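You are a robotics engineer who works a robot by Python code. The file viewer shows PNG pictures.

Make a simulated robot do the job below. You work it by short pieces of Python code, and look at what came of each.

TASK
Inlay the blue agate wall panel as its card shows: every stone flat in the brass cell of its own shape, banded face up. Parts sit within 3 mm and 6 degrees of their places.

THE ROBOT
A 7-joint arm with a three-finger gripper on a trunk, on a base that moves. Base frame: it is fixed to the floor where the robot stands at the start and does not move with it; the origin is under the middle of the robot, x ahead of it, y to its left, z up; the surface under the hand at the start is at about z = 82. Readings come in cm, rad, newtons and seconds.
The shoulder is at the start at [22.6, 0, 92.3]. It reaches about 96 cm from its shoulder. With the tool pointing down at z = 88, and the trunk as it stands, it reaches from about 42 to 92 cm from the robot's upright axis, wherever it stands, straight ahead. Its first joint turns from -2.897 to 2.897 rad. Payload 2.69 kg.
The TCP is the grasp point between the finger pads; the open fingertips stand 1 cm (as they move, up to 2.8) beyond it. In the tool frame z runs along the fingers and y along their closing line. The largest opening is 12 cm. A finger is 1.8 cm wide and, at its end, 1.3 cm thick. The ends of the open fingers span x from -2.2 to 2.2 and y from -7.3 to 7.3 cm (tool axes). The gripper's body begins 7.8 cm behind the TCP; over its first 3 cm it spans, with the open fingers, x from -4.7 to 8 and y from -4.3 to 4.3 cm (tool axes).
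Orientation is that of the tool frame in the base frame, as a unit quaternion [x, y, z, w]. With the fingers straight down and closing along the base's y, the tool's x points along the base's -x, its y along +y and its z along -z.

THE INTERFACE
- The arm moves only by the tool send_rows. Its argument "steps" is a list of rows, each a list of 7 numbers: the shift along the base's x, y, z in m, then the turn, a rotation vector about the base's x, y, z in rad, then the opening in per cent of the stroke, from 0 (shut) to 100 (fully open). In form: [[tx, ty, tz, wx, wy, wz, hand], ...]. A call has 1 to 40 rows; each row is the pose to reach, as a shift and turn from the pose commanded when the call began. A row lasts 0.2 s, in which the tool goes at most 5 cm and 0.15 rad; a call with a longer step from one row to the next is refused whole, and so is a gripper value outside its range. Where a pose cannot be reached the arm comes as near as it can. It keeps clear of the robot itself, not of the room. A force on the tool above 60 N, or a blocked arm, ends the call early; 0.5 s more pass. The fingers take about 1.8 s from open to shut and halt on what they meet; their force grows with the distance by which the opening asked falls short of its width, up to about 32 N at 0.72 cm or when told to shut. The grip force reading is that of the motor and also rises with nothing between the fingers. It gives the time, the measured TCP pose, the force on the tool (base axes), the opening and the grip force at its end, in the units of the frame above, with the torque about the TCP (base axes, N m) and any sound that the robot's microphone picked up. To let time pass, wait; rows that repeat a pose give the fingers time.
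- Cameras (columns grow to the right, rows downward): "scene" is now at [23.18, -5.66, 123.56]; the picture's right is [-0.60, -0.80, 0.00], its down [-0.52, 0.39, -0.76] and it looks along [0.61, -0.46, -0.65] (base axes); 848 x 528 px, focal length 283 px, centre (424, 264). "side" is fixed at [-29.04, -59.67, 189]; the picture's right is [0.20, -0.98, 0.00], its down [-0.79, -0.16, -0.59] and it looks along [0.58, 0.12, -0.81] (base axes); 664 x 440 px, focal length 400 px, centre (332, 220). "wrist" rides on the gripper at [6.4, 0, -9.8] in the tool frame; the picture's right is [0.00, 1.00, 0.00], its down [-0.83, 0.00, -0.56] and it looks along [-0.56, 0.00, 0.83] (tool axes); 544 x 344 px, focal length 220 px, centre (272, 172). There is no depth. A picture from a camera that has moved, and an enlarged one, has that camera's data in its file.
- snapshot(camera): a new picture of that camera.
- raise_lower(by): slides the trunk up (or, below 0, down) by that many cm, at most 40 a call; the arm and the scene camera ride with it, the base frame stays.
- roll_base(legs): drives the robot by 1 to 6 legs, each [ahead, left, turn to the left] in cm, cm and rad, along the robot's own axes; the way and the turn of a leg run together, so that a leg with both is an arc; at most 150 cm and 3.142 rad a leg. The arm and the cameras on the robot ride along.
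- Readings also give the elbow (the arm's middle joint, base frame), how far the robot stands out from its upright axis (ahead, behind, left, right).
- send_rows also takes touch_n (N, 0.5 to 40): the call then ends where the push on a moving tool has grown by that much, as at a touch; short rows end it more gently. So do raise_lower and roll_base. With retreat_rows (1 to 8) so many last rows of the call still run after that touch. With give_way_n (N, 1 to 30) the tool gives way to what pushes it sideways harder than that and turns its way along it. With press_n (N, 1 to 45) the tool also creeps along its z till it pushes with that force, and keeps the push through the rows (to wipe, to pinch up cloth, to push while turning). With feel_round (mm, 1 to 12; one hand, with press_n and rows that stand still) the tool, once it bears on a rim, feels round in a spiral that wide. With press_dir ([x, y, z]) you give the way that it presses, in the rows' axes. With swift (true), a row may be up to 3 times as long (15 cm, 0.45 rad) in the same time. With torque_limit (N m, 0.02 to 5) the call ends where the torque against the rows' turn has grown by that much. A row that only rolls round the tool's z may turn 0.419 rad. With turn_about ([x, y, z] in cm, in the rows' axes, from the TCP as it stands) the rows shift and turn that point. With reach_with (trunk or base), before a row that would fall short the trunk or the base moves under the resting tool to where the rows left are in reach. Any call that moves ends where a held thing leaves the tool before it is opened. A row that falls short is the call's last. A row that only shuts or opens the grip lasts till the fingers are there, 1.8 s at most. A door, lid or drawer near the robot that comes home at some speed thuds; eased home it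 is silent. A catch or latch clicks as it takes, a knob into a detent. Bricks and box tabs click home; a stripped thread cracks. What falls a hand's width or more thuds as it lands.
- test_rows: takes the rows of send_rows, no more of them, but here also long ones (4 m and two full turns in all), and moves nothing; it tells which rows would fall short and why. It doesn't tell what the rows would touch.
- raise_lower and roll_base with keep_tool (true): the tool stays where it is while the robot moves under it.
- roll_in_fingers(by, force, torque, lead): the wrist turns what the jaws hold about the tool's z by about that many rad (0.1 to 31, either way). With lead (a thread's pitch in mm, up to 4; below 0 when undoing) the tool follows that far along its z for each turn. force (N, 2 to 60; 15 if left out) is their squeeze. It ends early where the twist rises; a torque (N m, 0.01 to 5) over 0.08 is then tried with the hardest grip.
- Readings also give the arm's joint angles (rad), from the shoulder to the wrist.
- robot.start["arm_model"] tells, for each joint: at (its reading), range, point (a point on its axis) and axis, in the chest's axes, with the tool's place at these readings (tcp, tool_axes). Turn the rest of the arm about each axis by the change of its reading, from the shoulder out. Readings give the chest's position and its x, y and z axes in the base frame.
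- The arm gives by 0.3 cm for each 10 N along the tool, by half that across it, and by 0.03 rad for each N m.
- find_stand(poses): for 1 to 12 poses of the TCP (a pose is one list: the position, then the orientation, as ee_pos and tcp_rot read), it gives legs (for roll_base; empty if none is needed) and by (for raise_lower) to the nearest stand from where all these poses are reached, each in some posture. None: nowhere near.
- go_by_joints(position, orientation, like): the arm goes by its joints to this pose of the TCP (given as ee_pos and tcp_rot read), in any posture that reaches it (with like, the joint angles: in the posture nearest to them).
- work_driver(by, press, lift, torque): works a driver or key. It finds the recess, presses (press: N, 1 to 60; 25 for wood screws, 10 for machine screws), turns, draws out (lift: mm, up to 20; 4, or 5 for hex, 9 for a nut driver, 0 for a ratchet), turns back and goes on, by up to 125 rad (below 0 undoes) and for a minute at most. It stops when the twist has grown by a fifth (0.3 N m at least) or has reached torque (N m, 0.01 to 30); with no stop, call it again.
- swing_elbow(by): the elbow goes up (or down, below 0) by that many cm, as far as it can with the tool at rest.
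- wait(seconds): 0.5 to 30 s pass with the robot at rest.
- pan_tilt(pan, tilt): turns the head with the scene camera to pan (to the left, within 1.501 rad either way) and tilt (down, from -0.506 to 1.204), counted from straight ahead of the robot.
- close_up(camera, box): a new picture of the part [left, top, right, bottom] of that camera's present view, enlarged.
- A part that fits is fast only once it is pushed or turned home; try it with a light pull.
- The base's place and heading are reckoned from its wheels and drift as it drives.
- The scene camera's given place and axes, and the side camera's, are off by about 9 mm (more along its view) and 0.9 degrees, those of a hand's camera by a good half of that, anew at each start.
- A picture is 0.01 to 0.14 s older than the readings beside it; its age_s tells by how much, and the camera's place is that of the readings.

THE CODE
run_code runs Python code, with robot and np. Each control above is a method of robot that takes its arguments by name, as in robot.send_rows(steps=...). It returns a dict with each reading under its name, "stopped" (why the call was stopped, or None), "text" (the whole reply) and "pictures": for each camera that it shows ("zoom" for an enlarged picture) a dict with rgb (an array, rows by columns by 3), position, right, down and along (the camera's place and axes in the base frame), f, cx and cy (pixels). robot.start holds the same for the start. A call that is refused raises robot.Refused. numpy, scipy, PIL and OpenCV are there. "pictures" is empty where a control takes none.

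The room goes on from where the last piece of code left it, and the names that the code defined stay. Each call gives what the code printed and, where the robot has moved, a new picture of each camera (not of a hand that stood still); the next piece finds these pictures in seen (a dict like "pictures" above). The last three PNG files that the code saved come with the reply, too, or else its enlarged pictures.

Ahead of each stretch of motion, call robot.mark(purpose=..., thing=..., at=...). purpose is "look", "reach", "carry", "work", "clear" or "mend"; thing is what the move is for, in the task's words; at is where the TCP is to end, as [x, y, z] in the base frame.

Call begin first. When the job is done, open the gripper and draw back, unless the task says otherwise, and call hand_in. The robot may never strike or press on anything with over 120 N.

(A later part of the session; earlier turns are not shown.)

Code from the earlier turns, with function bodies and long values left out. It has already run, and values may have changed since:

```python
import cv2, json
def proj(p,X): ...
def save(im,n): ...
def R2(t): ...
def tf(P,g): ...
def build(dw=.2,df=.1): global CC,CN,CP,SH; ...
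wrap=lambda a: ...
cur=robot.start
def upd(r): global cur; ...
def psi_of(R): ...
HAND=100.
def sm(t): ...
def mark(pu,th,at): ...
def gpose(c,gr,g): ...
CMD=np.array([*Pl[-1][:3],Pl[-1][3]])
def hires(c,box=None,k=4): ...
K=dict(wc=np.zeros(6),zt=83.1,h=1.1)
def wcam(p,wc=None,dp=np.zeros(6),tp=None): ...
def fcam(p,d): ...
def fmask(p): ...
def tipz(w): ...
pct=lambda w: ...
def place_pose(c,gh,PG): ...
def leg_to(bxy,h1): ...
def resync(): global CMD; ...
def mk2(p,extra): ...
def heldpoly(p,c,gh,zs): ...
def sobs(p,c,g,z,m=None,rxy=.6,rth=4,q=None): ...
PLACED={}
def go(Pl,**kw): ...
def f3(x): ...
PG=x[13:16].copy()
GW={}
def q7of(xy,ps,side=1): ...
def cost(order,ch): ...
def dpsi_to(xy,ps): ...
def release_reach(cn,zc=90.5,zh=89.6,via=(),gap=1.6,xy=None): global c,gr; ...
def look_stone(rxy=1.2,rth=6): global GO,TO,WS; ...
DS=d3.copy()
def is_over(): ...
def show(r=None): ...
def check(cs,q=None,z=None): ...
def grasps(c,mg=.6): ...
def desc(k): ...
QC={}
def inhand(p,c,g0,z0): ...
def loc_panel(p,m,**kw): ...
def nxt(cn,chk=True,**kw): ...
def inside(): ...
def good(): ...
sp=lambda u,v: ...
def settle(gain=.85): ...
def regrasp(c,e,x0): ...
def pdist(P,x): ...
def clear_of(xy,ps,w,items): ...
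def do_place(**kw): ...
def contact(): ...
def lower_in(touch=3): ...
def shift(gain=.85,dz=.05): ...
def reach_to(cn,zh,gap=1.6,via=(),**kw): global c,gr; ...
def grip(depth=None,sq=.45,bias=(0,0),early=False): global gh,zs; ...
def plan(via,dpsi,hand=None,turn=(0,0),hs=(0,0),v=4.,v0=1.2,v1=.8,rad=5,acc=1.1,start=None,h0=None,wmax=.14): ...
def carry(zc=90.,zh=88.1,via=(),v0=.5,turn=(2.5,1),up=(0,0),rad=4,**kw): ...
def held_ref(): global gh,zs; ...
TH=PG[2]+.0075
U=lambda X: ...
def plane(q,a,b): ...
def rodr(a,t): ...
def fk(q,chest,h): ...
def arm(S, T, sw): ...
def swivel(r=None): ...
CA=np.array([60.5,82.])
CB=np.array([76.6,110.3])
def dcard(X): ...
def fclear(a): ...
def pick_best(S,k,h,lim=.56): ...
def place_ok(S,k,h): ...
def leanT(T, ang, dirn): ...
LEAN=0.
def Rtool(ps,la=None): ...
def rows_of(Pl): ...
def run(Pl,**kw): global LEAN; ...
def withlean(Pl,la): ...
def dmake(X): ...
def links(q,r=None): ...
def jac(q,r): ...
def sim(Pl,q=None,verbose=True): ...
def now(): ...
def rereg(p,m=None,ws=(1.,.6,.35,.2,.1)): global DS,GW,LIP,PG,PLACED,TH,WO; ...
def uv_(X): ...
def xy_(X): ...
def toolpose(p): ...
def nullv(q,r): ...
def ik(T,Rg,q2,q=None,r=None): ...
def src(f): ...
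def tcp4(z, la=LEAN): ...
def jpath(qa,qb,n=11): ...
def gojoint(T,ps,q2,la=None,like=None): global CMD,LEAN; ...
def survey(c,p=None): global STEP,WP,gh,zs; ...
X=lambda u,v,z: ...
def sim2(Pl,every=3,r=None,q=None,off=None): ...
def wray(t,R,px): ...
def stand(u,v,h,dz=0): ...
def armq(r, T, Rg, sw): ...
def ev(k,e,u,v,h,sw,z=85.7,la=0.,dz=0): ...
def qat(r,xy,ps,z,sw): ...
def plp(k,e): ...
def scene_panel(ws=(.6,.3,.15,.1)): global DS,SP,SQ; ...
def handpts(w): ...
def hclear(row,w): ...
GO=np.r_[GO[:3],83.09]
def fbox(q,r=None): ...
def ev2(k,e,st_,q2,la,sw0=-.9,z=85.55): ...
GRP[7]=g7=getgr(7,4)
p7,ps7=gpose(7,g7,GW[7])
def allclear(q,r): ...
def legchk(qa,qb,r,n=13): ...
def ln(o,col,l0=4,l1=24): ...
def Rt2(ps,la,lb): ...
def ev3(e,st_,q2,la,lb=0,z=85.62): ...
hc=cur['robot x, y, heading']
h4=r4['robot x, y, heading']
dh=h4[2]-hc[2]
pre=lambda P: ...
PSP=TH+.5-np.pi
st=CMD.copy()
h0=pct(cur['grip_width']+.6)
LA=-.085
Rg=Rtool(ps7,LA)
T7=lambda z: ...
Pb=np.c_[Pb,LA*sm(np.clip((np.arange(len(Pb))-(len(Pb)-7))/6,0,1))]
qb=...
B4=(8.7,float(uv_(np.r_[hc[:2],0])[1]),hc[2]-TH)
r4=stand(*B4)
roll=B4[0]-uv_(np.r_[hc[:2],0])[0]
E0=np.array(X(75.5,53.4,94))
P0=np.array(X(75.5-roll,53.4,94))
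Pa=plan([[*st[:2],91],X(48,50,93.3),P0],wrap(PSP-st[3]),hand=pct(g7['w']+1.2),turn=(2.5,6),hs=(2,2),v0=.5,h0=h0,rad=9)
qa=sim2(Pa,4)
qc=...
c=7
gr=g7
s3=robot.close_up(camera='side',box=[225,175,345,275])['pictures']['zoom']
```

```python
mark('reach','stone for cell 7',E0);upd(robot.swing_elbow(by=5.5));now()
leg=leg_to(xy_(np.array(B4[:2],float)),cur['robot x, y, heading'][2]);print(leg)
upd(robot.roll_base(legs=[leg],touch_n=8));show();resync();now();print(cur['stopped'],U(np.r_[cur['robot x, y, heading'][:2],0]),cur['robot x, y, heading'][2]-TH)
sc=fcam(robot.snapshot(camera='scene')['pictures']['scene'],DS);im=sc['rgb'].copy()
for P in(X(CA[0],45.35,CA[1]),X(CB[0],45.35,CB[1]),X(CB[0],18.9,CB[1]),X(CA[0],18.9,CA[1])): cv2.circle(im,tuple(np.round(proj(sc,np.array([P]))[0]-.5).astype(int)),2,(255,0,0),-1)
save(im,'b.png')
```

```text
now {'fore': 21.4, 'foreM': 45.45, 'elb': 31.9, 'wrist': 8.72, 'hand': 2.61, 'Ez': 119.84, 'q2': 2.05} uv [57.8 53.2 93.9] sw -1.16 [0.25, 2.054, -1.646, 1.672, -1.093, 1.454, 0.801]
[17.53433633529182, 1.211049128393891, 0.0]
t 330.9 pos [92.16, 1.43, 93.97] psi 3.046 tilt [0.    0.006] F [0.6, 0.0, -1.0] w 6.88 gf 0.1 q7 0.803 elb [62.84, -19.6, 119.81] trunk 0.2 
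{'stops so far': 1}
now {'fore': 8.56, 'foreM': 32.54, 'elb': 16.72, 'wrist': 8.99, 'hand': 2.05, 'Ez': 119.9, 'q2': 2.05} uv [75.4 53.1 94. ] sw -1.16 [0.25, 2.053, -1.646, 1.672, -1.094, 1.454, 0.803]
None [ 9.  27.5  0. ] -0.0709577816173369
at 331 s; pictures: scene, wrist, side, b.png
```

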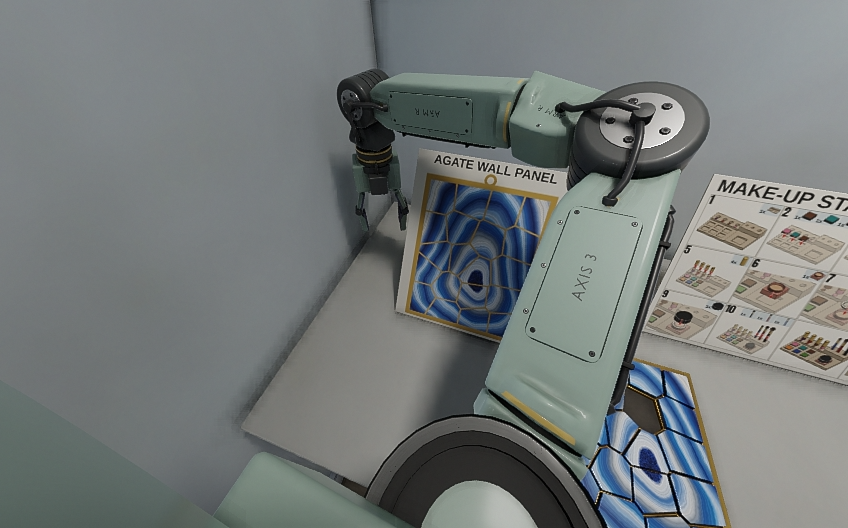

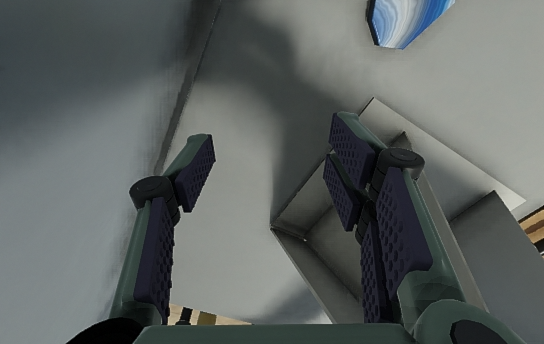

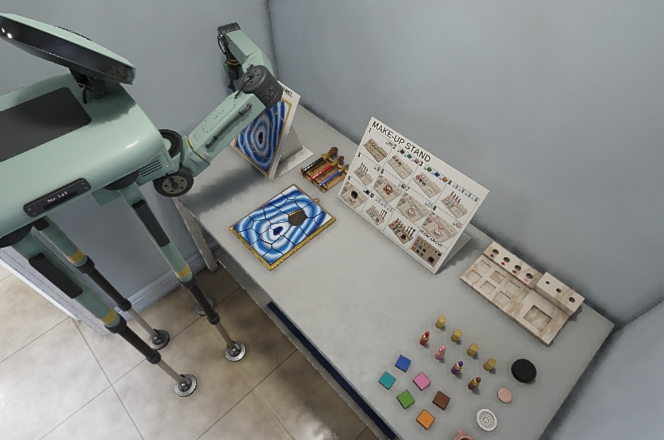

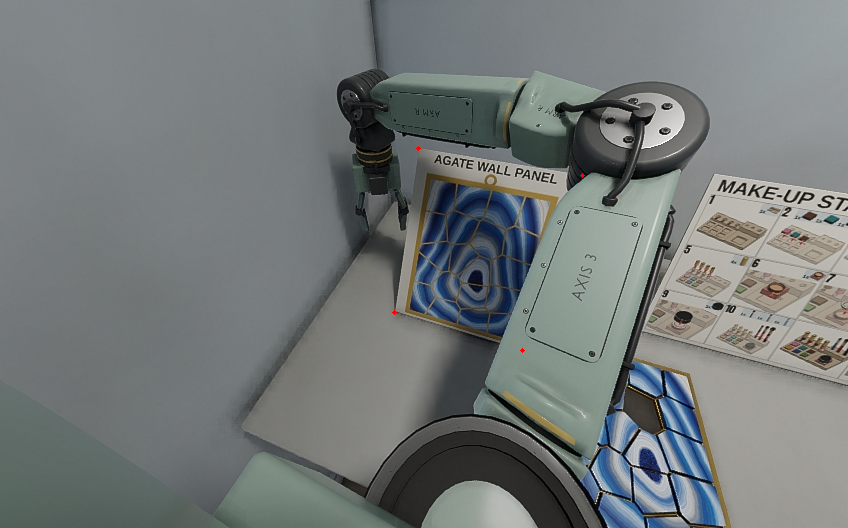

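```python
p=hires('wrist',[330,0,512,115],3);q=wcam(p);o=sobs(p,7,GW[7],K['zt'],fmask(p),1.2,5);print(o['g'].round(2),GW[7].round(2),round(o['sc'],1),o['per'])
if o['sc']>1.8 and np.linalg.norm(o['g'][:2]-GW[7][:2])<1: GW[7]=np.r_[o['g'][:2],GW[7][2]]
p7,ps7=gpose(7,g7,GW[7]);Rg=Rtool(ps7,LA);T=T7(88.6);q0=np.array(cur['joint angles']);qc=ik(T,Rg,2.0);mn=9
for s_ in np.linspace(0,1,7):
    qq=q0+(qc-q0)*s_;t_,cl=allclear(qq,cur);mn=min(mn,links(qq)['fore']);print('   ',t_.round(1),cl[:2].round(1),round(links(qq)['fore'],1),[float(a) for a in fbox(qq)])
assert mn>5
mark('reach','stone for cell 7',T);gojoint(T,ps7,2.0,la=LA,like=ik(T,Rg,2.05));print(fbox(cur['joint angles']))
save(look_stone(),'a.png')
a=robot.close_up(camera='scene',box=[390,85,560,191])['pictures']['zoom'];save(a['rgb'],'b.png')
```

```text
[99.05 -9.69  5.33] [99.   -9.47  5.33] 1.8 [-0.0, 0.0, 0.0, 0.0, None, None, None]
    [75.4 53.2 93.9] [3.1 3. ] 8.6 [4.4, 6.1, 7.7]
    [77.4 52.7 93. ] [3.4 2.8] 7.2 [3.6, 5.7, 6.7]
    [79.5 52.  92. ] [4.1 2.8] 6.3 [2.8, 5.5, 5.7]
    [81.5 51.2 91.1] [4.7 3. ] 6.0 [2.1, 5.5, 4.8]
    [83.5 50.2 90.2] [5.9 3.4] 5.8 [1.7, 5.7, 3.9]
    [85.5 49.2 89.4] [7.6 3.9] 5.6 [1.5, 6.5, 3.1]
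    [87.4 48.  88.6] [8.8 4.6] 5.4 [1.3, 7.6, 2.4]
t 332.5 pos [99.18, -9.45, 88.52] psi -2.759 tilt [-0.08  -0.026] F [-0.6, 0.5, 0.5] w 6.88 gf 0.1 q7 -0.068 elb [65.95, -16.97, 117.73] trunk 0.2 
{'stops so far': 1}
now {'fore': 5.72, 'foreM': 33.43, 'elb': 14.4, 'wrist': 9.71, 'hand': 3.67, 'Ez': 118.0, 'q2': 2.03} uv [87.4 48.1 88.5] sw -0.97 [0.108, 2.026, -1.997, 1.258, -0.997, 1.436, -0.068]
(np.float64(1.6), np.float64(7.7), np.float64(3.1))
stone 7 [99.106 -9.758  5.325 83.022] map [99.05 -9.69  5.33] sc 3.6 [0.01, -0.0, 0.0, -0.0, 0.0, -0.02, -0.0]
at 333 s; pictures: scene, wrist, side, a.png, b.png
```

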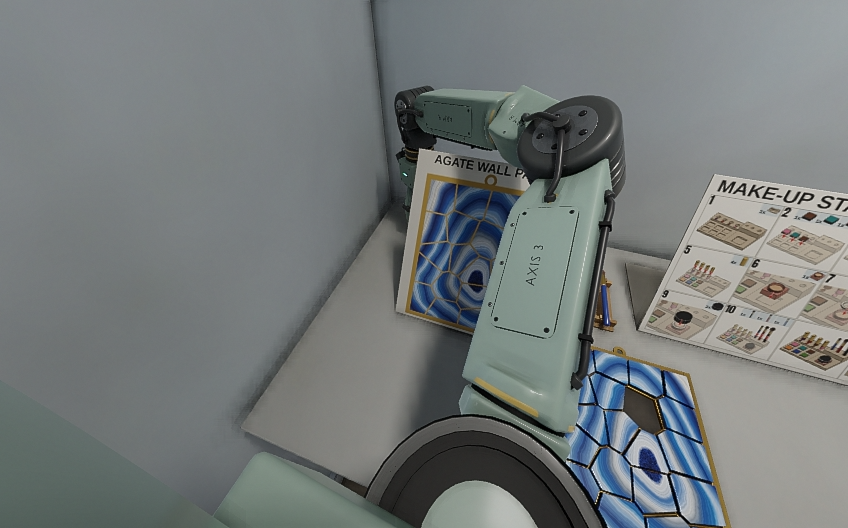

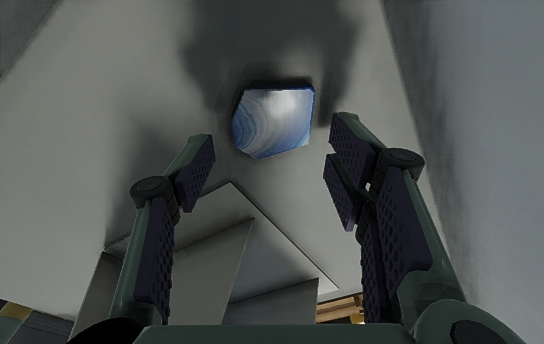

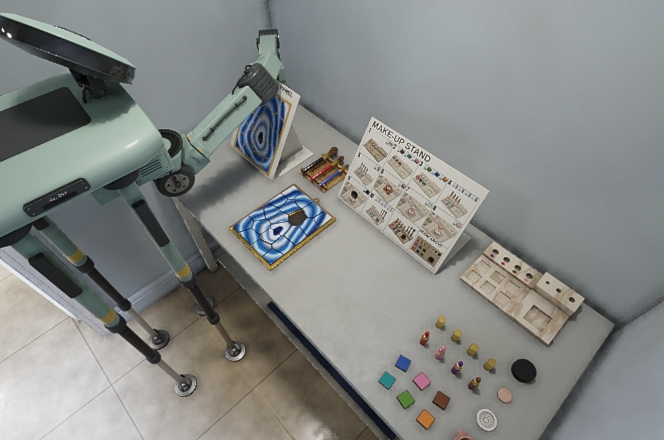

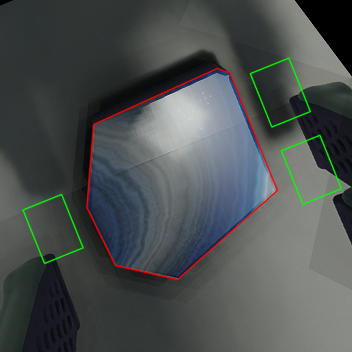

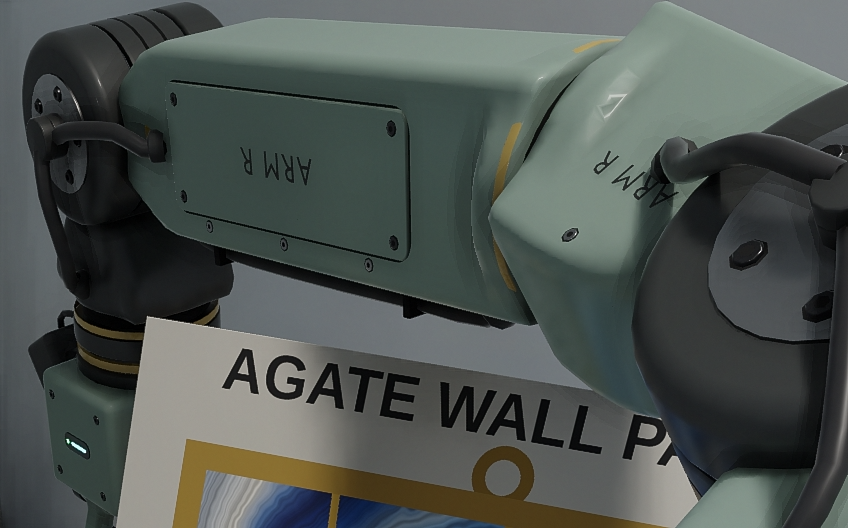

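```python
mark('reach','stone for cell 7',CMD[:3]);upd(robot.swing_elbow(by=4.5));show();now()
look_stone();t,R=toolpose(WS);xy,ps=gpose(c,gr,GO[:3]);tz=tipz(gr['w']);DEP=.2
tip=t+R[:,2]*tz;d=np.r_[xy,GO[3]-DEP]-tip;dps=wrap(ps-psi_of(R));print(d.round(2),dps)
T=CMD[:3]+d;Pl=np.array([[*T,CMD[3]+dps,HAND]]);qe=sim2(Pl,0);print(qe.round(3))
assert cur['joint angles'][1]>2.14 and np.linalg.norm(d[:2])<.45
mark('reach','stone for cell 7',T);go(Pl);now()
save(look_stone(),'a.png');t,R=toolpose(WS);xy,ps=gpose(c,gr,GO[:3]);tip=t+R[:,2]*tz;print('depth',GO[3]-tip[2],'xy err',((xy-tip[:2])@R2(ps)).round(2))
a=robot.close_up(camera='scene',box=[390,85,560,191])['pictures']['zoom'];save(a['rgb'],'b.png')
```

```text
t 333.5 pos [99.17, -9.54, 88.59] psi -2.759 tilt [-0.08  -0.028] F [-0.2, -0.2, 0.3] w 6.88 gf 0.1 q7 -0.155 elb [66.61, -14.36, 121.17] trunk 0.2 
{'stops so far': 1}
now {'fore': 6.87, 'foreM': 37.8, 'elb': 17.43, 'wrist': 9.63, 'hand': 3.53, 'Ez': 121.13, 'q2': 2.15} uv [87.4 48.  88.6] sw -0.73 [0.023, 2.149, -2.231, 1.255, -0.787, 1.328, -0.155]
stone 7 [99.043 -9.694  5.327 83.031] map [99.05 -9.69  5.33] sc 3.7 [0.0, 0.0, 0.0, -0.0, 0.0, -0.02, -0.01]
[-0.06 -0.01 -3.08] 0.001102420518648728
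min {'fore': 4.6, 'foreM': 35.2, 'elb': 15.0, 'wrist': 9.6, 'hand': 3.6, 'Ez': 118.7}
[ 0.054  2.069 -2.163  1.274 -0.892  1.319 -0.109]
t 334.1 pos [98.98, -9.53, 85.42] psi -2.759 tilt [-0.079 -0.032] F [-0.8, -0.4, 0.1] w 6.88 gf 0.1 q7 -0.108 elb [67.03, -15.35, 118.75] trunk 0.2 
{'stops so far': 1}
now {'fore': 4.52, 'foreM': 35.43, 'elb': 15.27, 'wrist': 9.75, 'hand': 3.68, 'Ez': 118.99, 'q2': 2.08} uv [87.2 47.9 85.4] sw -0.80 [0.052, 2.077, -2.18, 1.283, -0.878, 1.306, -0.108]
stone 7 [98.949 -9.673  5.321 83.172] map [99.05 -9.69  5.33] sc 3.5 [0.01, -0.0, 0.0, -0.0, 0.0, 0.01, -0.0]
depth 0.3845531332506198 xy err [-0.05 -0.08]
at 334 s; pictures: scene, wrist, side, a.png, b.png
```

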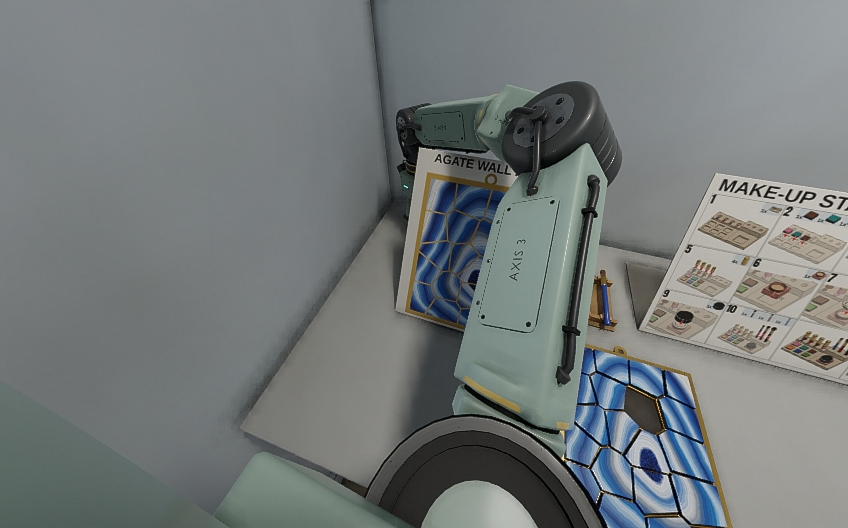

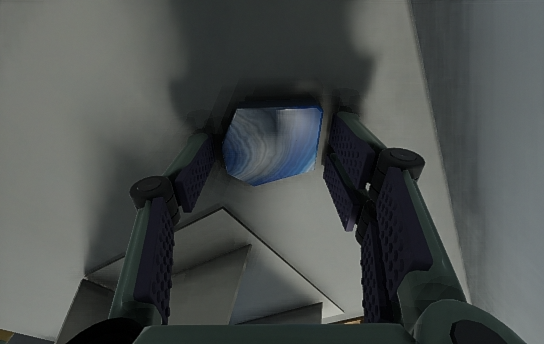

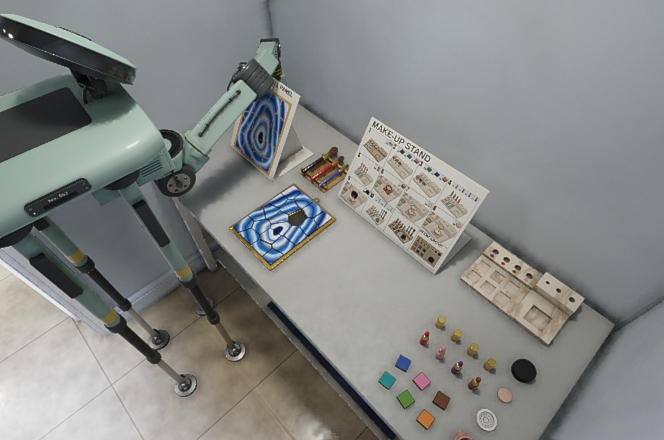

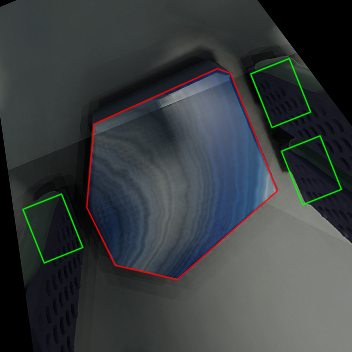

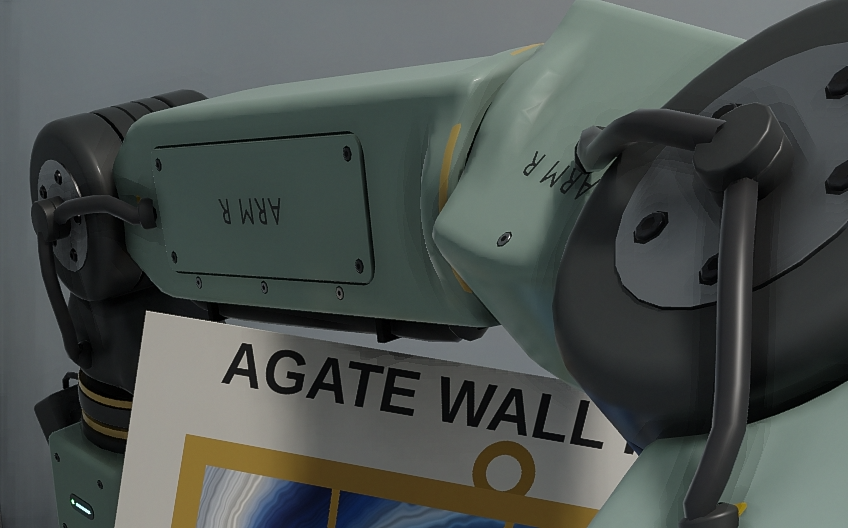

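```python
upd(robot.swing_elbow(by=3));show();now()
save(look_stone(),'a.png');t,R=toolpose(WS);xy,ps=gpose(c,gr,GO[:3]);tip=t+R[:,2]*tz;print('depth',GO[3]-tip[2],'xy err',((xy-tip[:2])@R2(ps)).round(2),CMD,t)
a=robot.close_up(camera='scene',box=[390,85,560,191])['pictures']['zoom'];save(a['rgb'],'b.png')
```

```text
t 334.9 pos [99.0, -9.6, 85.37] psi -2.751 tilt [-0.078 -0.028] F [-1.3, 0.2, 0.2] w 6.88 gf 0.0 q7 -0.178 elb [67.19, -13.65, 120.91] trunk 0.2 
{'stops so far': 1}
now {'fore': 5.07, 'foreM': 38.38, 'elb': 17.15, 'wrist': 9.82, 'hand': 3.8, 'Ez': 120.85, 'q2': 2.14} uv [87.3 47.9 85.4] sw -0.66 [-0.014, 2.143, -2.33, 1.281, -0.742, 1.243, -0.178]
stone 7 [99.065 -9.738  5.324 83.025] map [99.05 -9.69  5.33] sc 3.6 [0.0, 0.0, -0.0, -0.0, 0.01, 0.02, -0.0]
depth 0.3075208806208991 xy err [-0.06  0.05] [99.07487929 -9.56577696 85.52223156 -2.7542369 ] [99.07865932 -9.58213802 85.40247224]
at 335 s; pictures: scene, wrist, side, a.png, b.png
```

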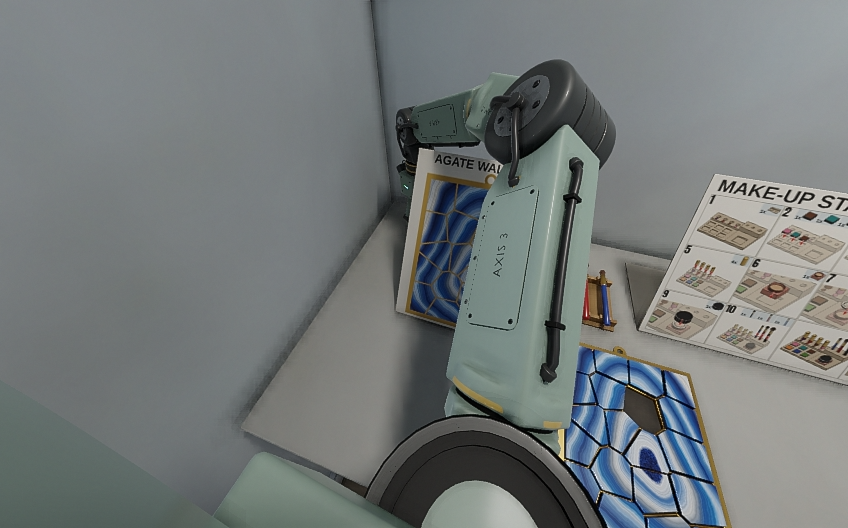

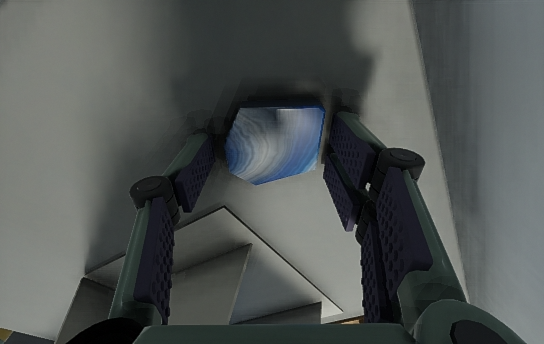

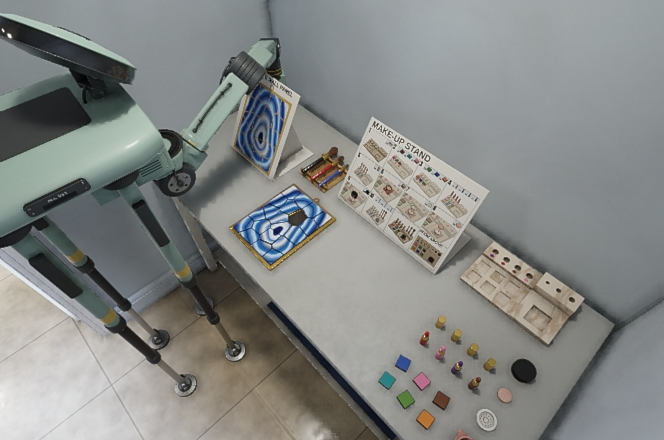

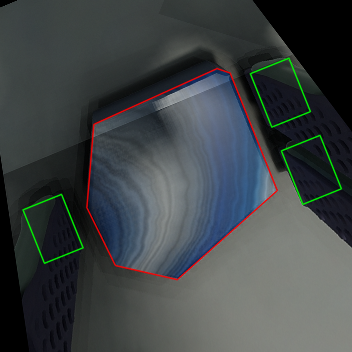

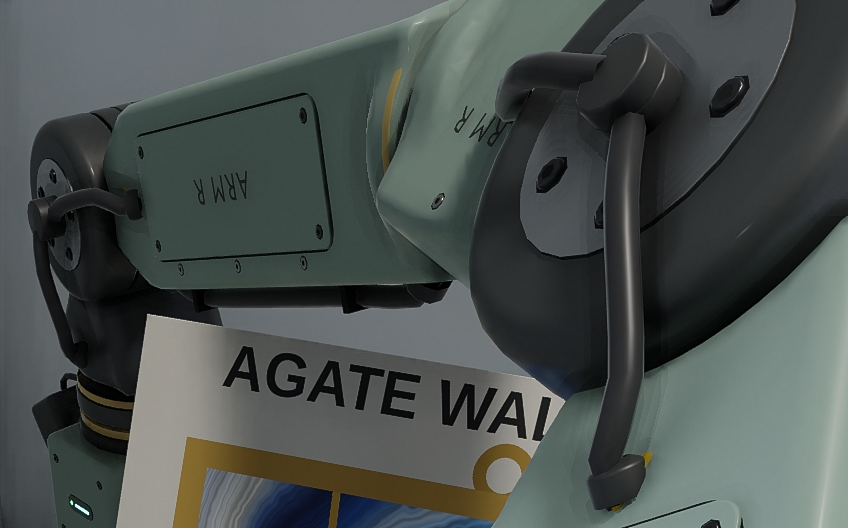

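```python
HT=(np.zeros(3),Rtool(0.))
gh=np.r_[R2(-psi_of(R))@(GO[:2]-t[:2]),wrap(GO[2]-psi_of(R))];zs=GO[3]-t[2];gh[1]=(-R2(-gr['ph'])@gr['o'])[1];print(gh,zs)
h=pct(gr['w']-.45);mark('carry','stone for cell 7',CMD[:3]+[0,0,6])
Pl=np.array([np.r_[CMD,h]]+[np.r_[CMD[:2],CMD[2]+dz,CMD[3],h] for dz in(.8,2.4,4.5,6)])
go(Pl);now();held_ref()
a=robot.close_up(camera='scene',box=[390,85,560,191])['pictures']['zoom'];save(a['rgb'],'b.png')
```

```text
[0.07161513 0.0917834  1.79306361] -2.377912405223867
t 336.8 pos [98.81, -9.65, 91.59] psi -2.753 tilt [-0.078 -0.03 ] F [-0.4, 0.8, -0.5] w 5.72 gf 18.5 q7 -0.122 elb [65.47, -15.6, 120.68] trunk 0.2 
{'stops so far': 1}
now {'fore': 8.33, 'foreM': 36.17, 'elb': 17.09, 'wrist': 9.91, 'hand': 3.89, 'Ez': 120.75, 'q2': 2.12} uv [87.2 47.7 91.6] sw -0.87 [0.084, 2.121, -2.072, 1.243, -0.881, 1.433, -0.122]
in hand [ 0.023  0.074  1.799 -2.416] was [ 0.072  0.092  1.793 -2.378] sc 3.0 [0.0, 0.0, -0.01, 0.0, -0.01, 0.05, -0.0]
at 337 s; pictures: scene, wrist, side, b.png
```

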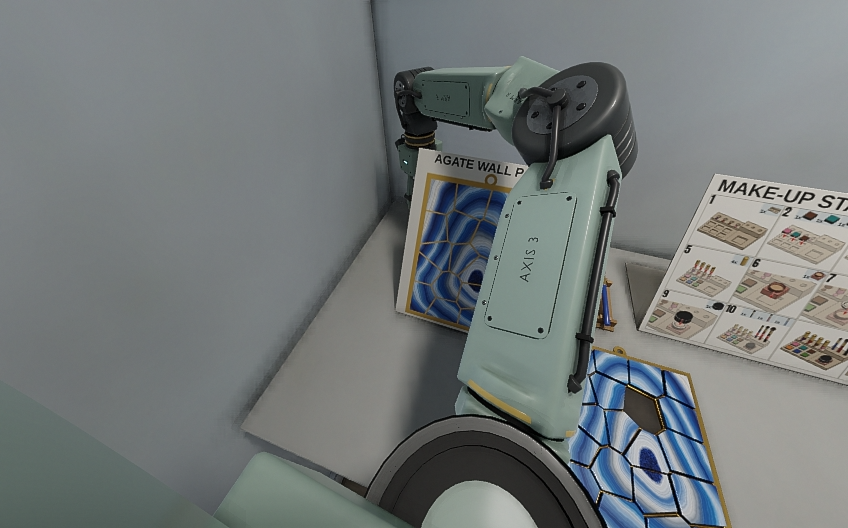

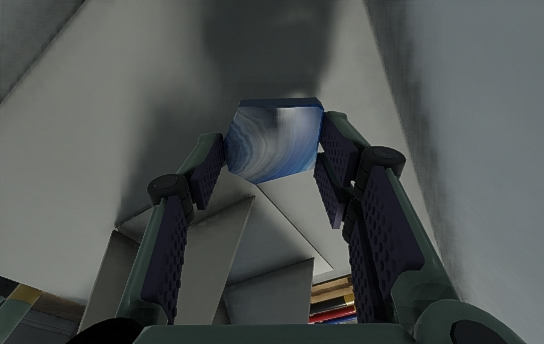

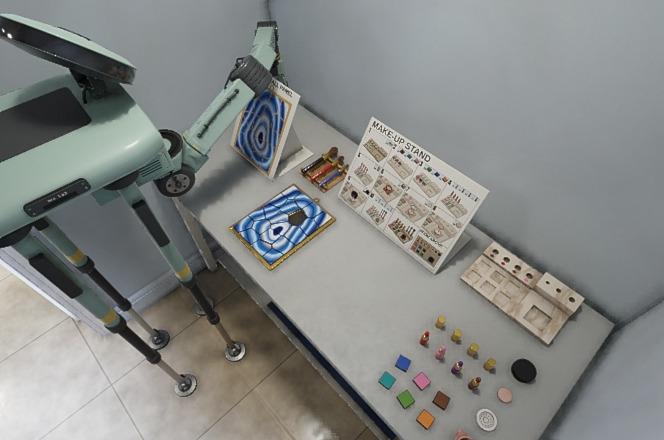

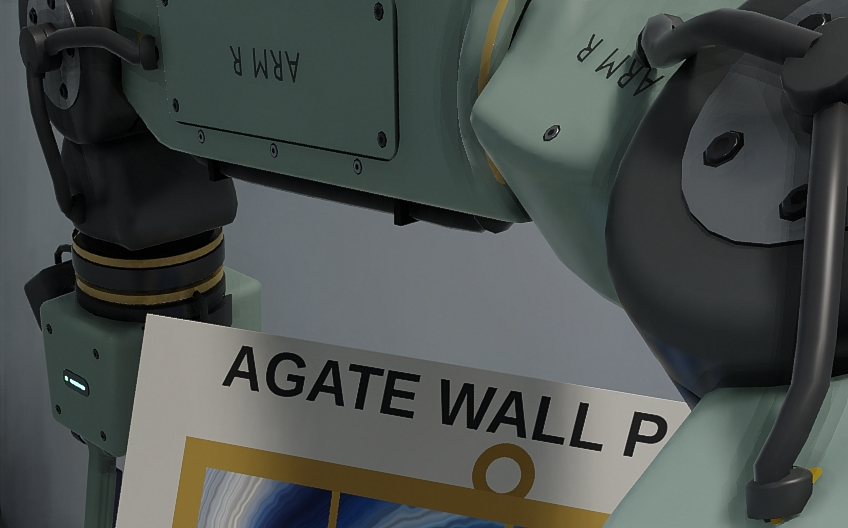

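```python
xy,ps=place_pose(c,gh,PG);u0=U(CMD[:3]);print(U(np.r_[xy,0]),wrap(ps-TH))
def twoturn(Pl,psm,pse,sa,sb):
    # heading: to psm over the first sa cm, held, to pse over the last sb cm
    s=np.r_[0,np.cumsum(np.linalg.norm(np.diff(np.vstack([CMD[:3],Pl[:,:3]]),axis=0),axis=1))][1:];Pl=Pl.copy()
    Pl[:,3]=CMD[3]+wrap(psm-CMD[3])*sm(np.clip(s/sa,0,1))+wrap(pse-psm)*sm(np.clip((s-(s[-1]-sb))/(sb-1),0,1));return Pl
via=[X(85.3,51.5,93),X(80,53,93.7),X(57,53,93.7),X(57,26,94),[*xy,90.5],[*xy,88.1]]
Pl=twoturn(plan(via,0,v0=.6,v1=.4,rad=4),PSP,ps,10,40);print(len(Pl),abs(np.diff(Pl[:,3])).max());sim2(Pl,4)
print(np.array([np.r_[U(r_[:3]),hclear(np.r_[r_,LEAN],gr['w'])] for r_ in Pl[:22]]).round(1));print(robot.test_rows(steps=rows_of(Pl))['text'])
```

```text
[55.4 -0.3  0. ] -1.806166291217389
25 0.21572535244593904
3 [79.5 52.8 93.6] {'fore': 8.1, 'foreM': 34.3, 'elb': 16.5, 'wrist': 8.4, 'hand': 2.9, 'Ez': 120.1} [ 0.15  2.08 -1.79  1.45 -0.99  1.51  0.63]
7 [63.8 53.  93.7] {'fore': 13.8, 'foreM': 32.7, 'elb': 17.4, 'wrist': 8.3, 'hand': 2.7, 'Ez': 120.2} [ 0.29  2.05 -1.51  1.96 -1.03  1.48  1.07]
11 [57.  42.5 93.8] {'fore': 18.5, 'foreM': 30.3, 'elb': 23.3, 'wrist': 18.8, 'hand': 5.0, 'Ez': 118.8} [ 0.64  1.98 -1.28  2.32 -1.    1.52  1.14]
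15 [57.  26.7 93.9] {'fore': 19.4, 'foreM': 34.3, 'elb': 36.6, 'wrist': 19.4, 'hand': 5.7, 'Ez': 111.9} [ 1.15  1.77 -1.13  2.47 -1.05  1.75  0.66]
19 [56.1 11.1 92. ] {'fore': 20.7, 'foreM': 33.6, 'elb': 44.4, 'wrist': 20.7, 'hand': 8.3, 'Ez': 101.9} [ 1.56  1.48 -1.1   2.45 -1.28  2.01 -0.3 ]
23 [55.5 -0.2 88.8] {'fore': 25.8, 'foreM': 29.7, 'elb': 49.0, 'wrist': 25.8, 'hand': 13.2, 'Ez': 98.8} [ 1.8   1.41 -1.21  2.31 -1.52  2.   -0.93]
24 [55.4 -0.3 88.1] {'fore': 25.6, 'foreM': 29.4, 'elb': 48.9, 'wrist': 25.6, 'hand': 13.0, 'Ez': 98.4} [ 1.81  1.4  -1.23  2.31 -1.54  1.99 -0.94]
min {'fore': 8.0, 'foreM': 29.4, 'elb': 15.5, 'wrist': 8.3, 'hand': 2.2, 'Ez': 98.4}
[[86.9 48.7 91.9  8.4  3.8  4.1]
 [85.8 50.3 92.5  7.8  2.7  4.5]
 [83.3 52.  93.3  7.   2.4  5.7]
 [79.5 52.8 93.6  4.8  2.8  8.8]
 [75.6 53.  93.7  3.8  2.6 12.7]
 [71.6 53.  93.7  3.2  2.6 16.6]
 [67.7 53.  93.7  2.4  2.6 20.6]
 [63.8 53.  93.7  3.5  2.6 24.5]
 [59.8 52.9 93.7  5.3  2.7 28.5]
 [57.1 50.4 93.7  4.8  5.3 31.1]
 [57.  46.4 93.8  4.2  9.2 31.3]
 [57.  42.5 93.8  4.2 13.1 31.3]
 [57.  38.6 93.9  4.3 17.1 31.3]
 [57.  34.6 93.9  4.2 20.9 31.3]
 [57.  30.7 93.9  4.1 24.3 31.6]
 [57.  26.7 93.9  4.  27.6 32. ]
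 [56.8 22.8 93.6  3.8 30.8 32.8]
 [56.6 18.9 93.1  3.7 34.  33.9]
 [56.4 15.  92.5  5.5 37.3 35.1]
 [56.1 11.1 92.   7.6 40.8 36.3]
 [55.9  7.2 91.5  8.8 44.5 36.8]
 [55.7  3.5 91.  10.7 48.2 37.1]]
every row is in reach
at 337 s; pictures: scene, wrist, side
```

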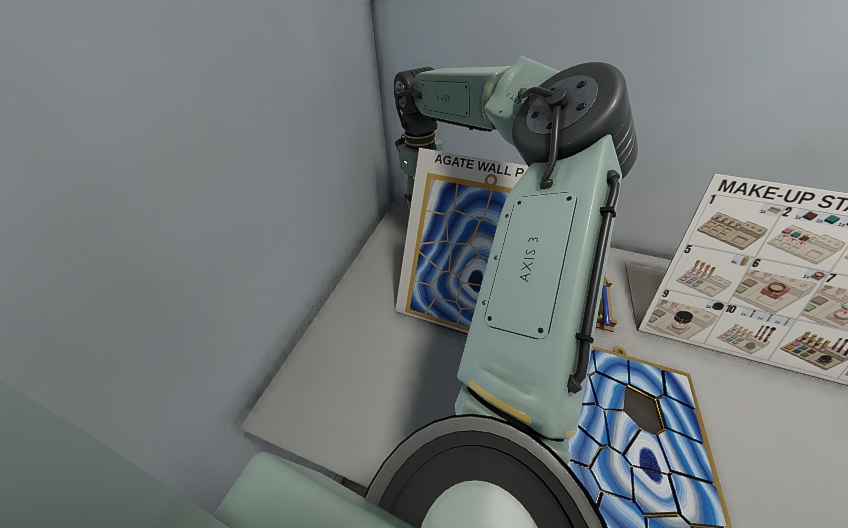

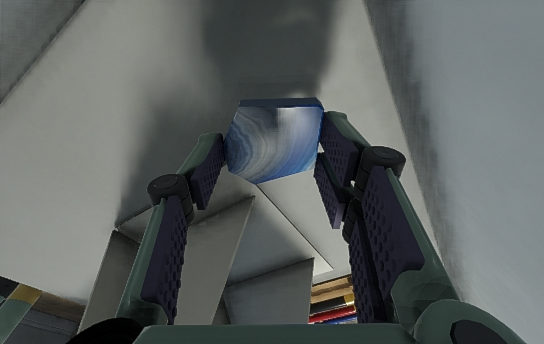

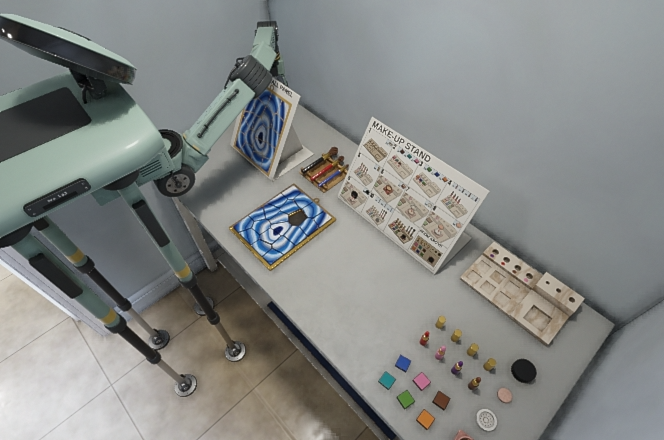

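```python
via=[X(85.3,51.3,93),X(80,52.9,93.7),X(75.5,53,93.7)]
Pl=plan(via,wrap(PSP-CMD[3]),turn=(0,6),v0=.6,v1=.6,rad=4);sim2(Pl,0);cl=np.array([hclear(np.r_[r_,LEAN],gr['w']) for r_ in Pl]).min(0);print(cl.round(1));assert cl.min()>2
mark('carry','stone for cell 7',Pl[-1,:3]);go(Pl);now()
assert cur['grasp_force']>8 and not cur['stopped']
bu=uv_(np.r_[cur['robot x, y, heading'][:2],0]);leg=leg_to(xy_(np.array([-9.,bu[1]])),cur['robot x, y, heading'][2]);print(leg)
mark('carry','stone for cell 7',X(57.5,53,93.7));upd(robot.roll_base(legs=[leg],touch_n=8));show();resync();now()
held_ref()
```

```text
min {'fore': 7.9, 'foreM': 32.4, 'elb': 15.4, 'wrist': 8.3, 'hand': 2.2, 'Ez': 119.1}
[3.7 2.6 3.9]
t 338.8 pos [92.13, 1.37, 93.54] psi 3.044 tilt [-0.084  0.006] F [0.6, -0.6, -0.3] w 5.72 gf 18.5 q7 0.801 elb [64.71, -19.72, 117.12] trunk 0.2 
{'stops so far': 1}
now {'fore': 7.36, 'foreM': 30.91, 'elb': 13.99, 'wrist': 8.02, 'hand': 2.4, 'Ez': 117.13, 'q2': 1.97} uv [75.4 53.1 93.5] sw -1.26 [0.206, 1.965, -1.604, 1.592, -1.117, 1.592, 0.801]
[-17.90887996594418, -1.2729114837356095, 0.0]
t 342.9 pos [77.34, 11.67, 93.71] psi 3.046 tilt [-0.084  0.006] F [-0.2, 0.1, -0.8] w 5.72 gf 18.7 q7 0.799 elb [49.9, -8.97, 117.28] trunk 0.2 
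{'stops so far': 1}
now {'fore': 20.28, 'foreM': 43.57, 'elb': 29.68, 'wrist': 7.99, 'hand': 2.42, 'Ez': 117.25, 'q2': 1.97} uv [57.4 53.3 93.7] sw -1.26 [0.206, 1.967, -1.604, 1.592, -1.117, 1.59, 0.799]
in hand [ 0.016  0.073  1.796 -2.414] was [ 0.023  0.074  1.799 -2.416] sc 3.1 [0.04, -0.0, -0.01, 0.01, -0.01, 0.01, 0.0]
at 343 s; pictures: scene, wrist, side, 1376_zoom.png, 1377_zoom.png, 1378_zoom.png
```

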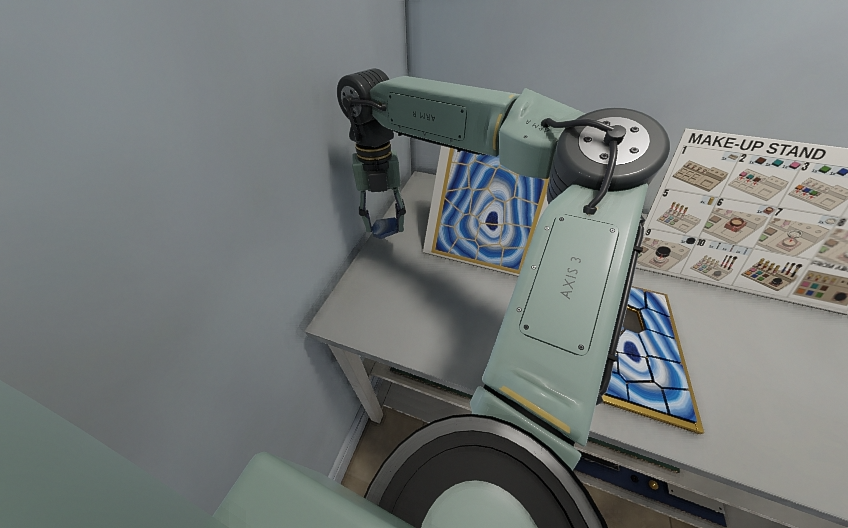

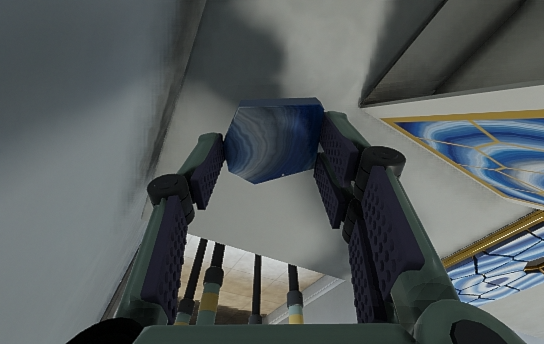

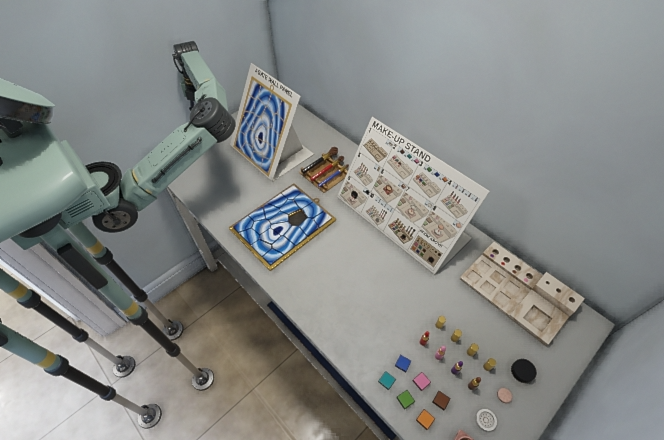

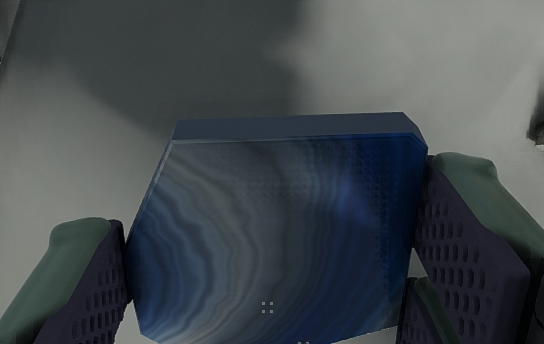

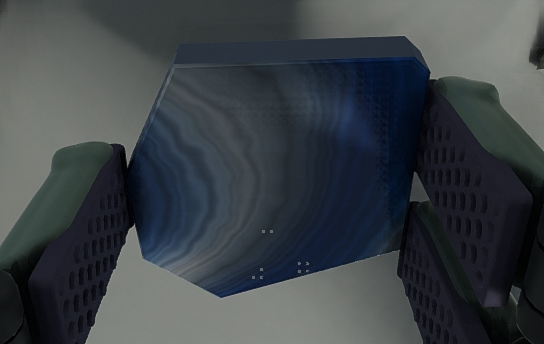

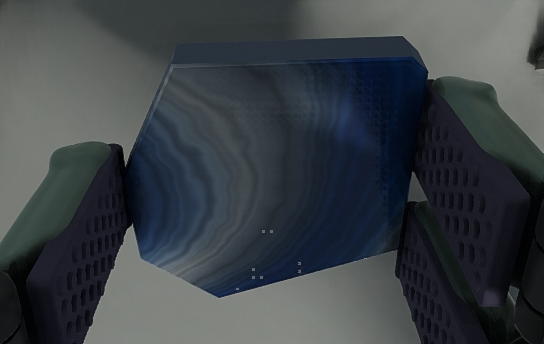

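```python
xy,ps=place_pose(c,gh,PG)
Pl=plan([X(54.5,44,92.5),[*xy,90.2],[*xy,88.3]],wrap(ps-CMD[3]),turn=(8,1),v0=.7,v1=.4,rad=5);sim2(Pl,0);cl=np.array([hclear(np.r_[r_,LEAN],gr['w']) for r_ in Pl]).min(0);print(cl.round(1));assert cl.min()>2
mark('carry','stone for cell 7',[*xy,88.3]);go(Pl);now();assert cur['grasp_force']>8
p=hires('wrist',None,3);gh,zs,_=inhand(p,c,gh,zs);save(rereg(p,mk2(p,[heldpoly(p,c,gh,zs)]))[::2,::2],'b.png')
survey(c,p);STEP['tip']-=.1;print('dev',(STEP['t'][:2]-CMD[:2]).round(2),STEP['tip'],QC,good())
```

```text
min {'fore': 20.0, 'foreM': 29.3, 'elb': 29.9, 'wrist': 9.1, 'hand': 3.5, 'Ez': 109.6}
[ 4.   3.5 31.2]
t 346.9 pos [45.52, -31.49, 88.04] psi -2.398 tilt [-0.06 -0.06] F [0.0, -0.7, -0.1] w 5.72 gf 18.6 q7 -0.956 elb [12.44, -19.47, 108.67] trunk 0.2 
{'stops so far': 1}
now {'fore': 25.49, 'foreM': 29.25, 'elb': 54.74, 'wrist': 25.49, 'hand': 12.89, 'Ez': 108.52, 'q2': 1.71} uv [55.4 -0.3 88. ] sw -1.53 [1.379, 1.71, -1.463, 1.826, -1.478, 1.686, -0.956]
in hand [ 0.01   0.065  1.796 -2.405] was [ 0.016  0.073  1.796 -2.414] sc 2.5 [0.03, -0.01, 0.0, 0.0, -0.0, 0.01, 0.0]
panel n 237 res [0.006 0.021] dp [-0.121 -0.059 -0.011 -0.     0.001 -0.002] tool [ 45.42 -31.61  88.08] tilt [-0.0615 -0.059 ]
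frame change at panel [0.114 0.055 0.002]
in hand [ 0.008  0.065  1.796 -2.402] was [ 0.01   0.065  1.796 -2.405] sc 2.5 [0.04, -0.01, 0.0, 0.0, -0.0, 0.01, -0.0]
panel n 237 res [0.006 0.02 ] dp [ 0.    -0.    -0.011 -0.     0.001 -0.   ] tool [ 45.54 -31.55  88.08] tilt [-0.0614 -0.0591]
step [0.194 0.104] -0.0003 stone top 85.68
dev [-0.08 -0.05] 85.2080641618005 {'sc': np.float64(2.4822617033693413), 'e': np.float64(0.016681549481969444), 'dz': np.float64(0.0027351849804988504), 'n': 237, 'pe': np.float64(0.011649351794942284)} True
at 347 s; pictures: scene, wrist, side, b.png, a.png
```

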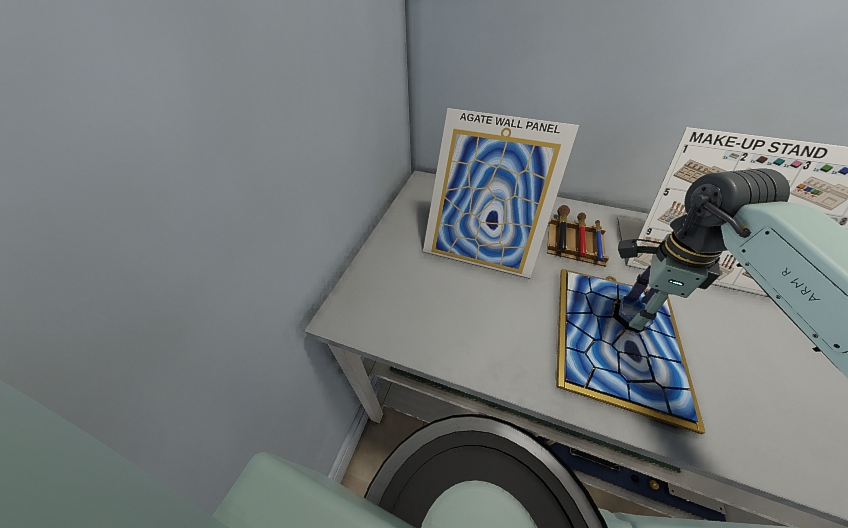

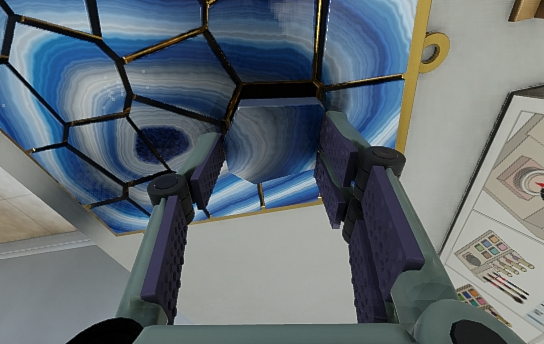

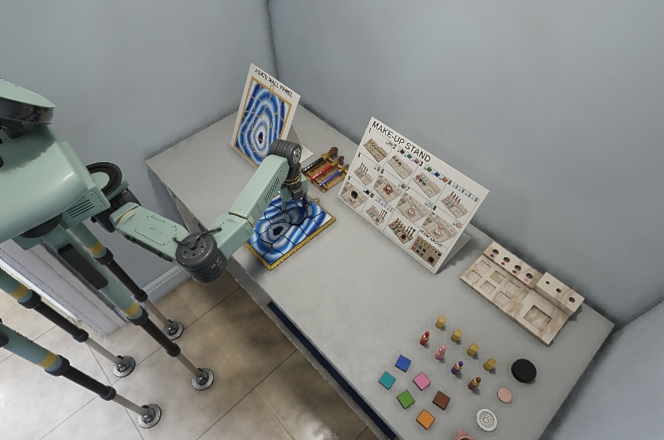

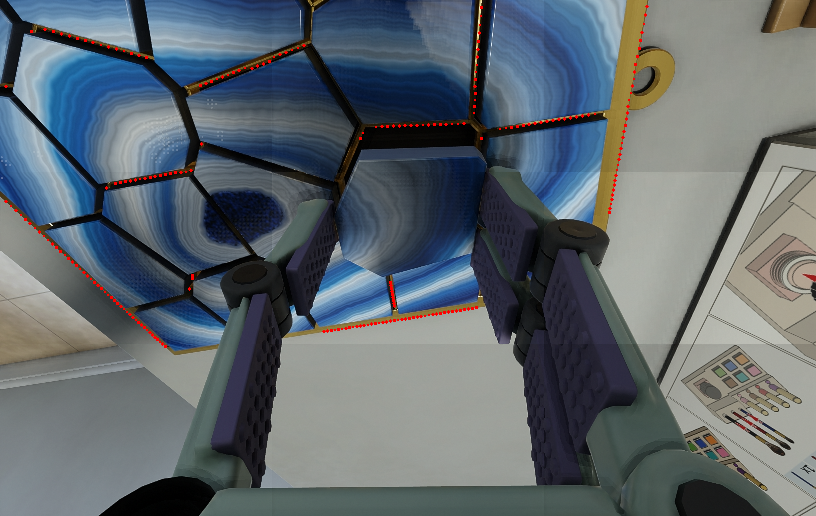

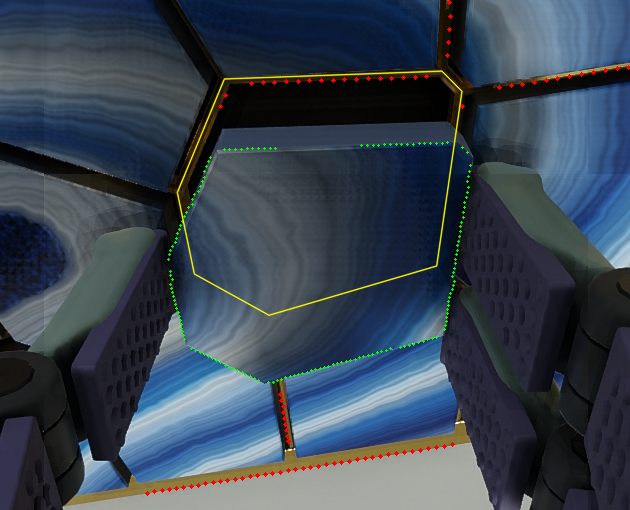

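```python
TIPO=.95;lower_in();TIPO=.87;survey(c);STEP['tip']-=.1;print('dev',(STEP['t'][:2]-CMD[:2]).round(2),STEP['tip'],QC)
```

```text
over True entry 86.78 end 87.00
t 348.5 pos [45.77, -31.28, 86.91] psi -2.398 tilt [-0.06 -0.06] F [0.2, -0.4, -1.8] w 5.72 gf 18.3 q7 -0.944 elb [12.63, -19.45, 108.1] trunk 0.2 
{'stops so far': 1}
in hand [ 0.003  0.069  1.794 -2.395] was [ 0.008  0.065  1.796 -2.402] sc 2.6 [-0.0, -0.0, 0.0, -0.0, -0.0, 0.0, 0.0]
panel n 174 res [0.005 0.014] dp [-0.077 -0.003 -0.049  0.    -0.001 -0.001] tool [ 45.79 -31.31  86.86] tilt [-0.0597 -0.0583]
step [-0.065 -0.14 ] 0.003 stone top 84.47
dev [-0.02  0.08] 83.99082654989478 {'sc': np.float64(2.61072164630229), 'e': np.float64(0.009925667296220218), 'dz': np.float64(0.007478539915911853), 'n': 174, 'pe': np.float64(0.00997934087680029)}
at 348 s; pictures: scene, wrist, side, a.png
```

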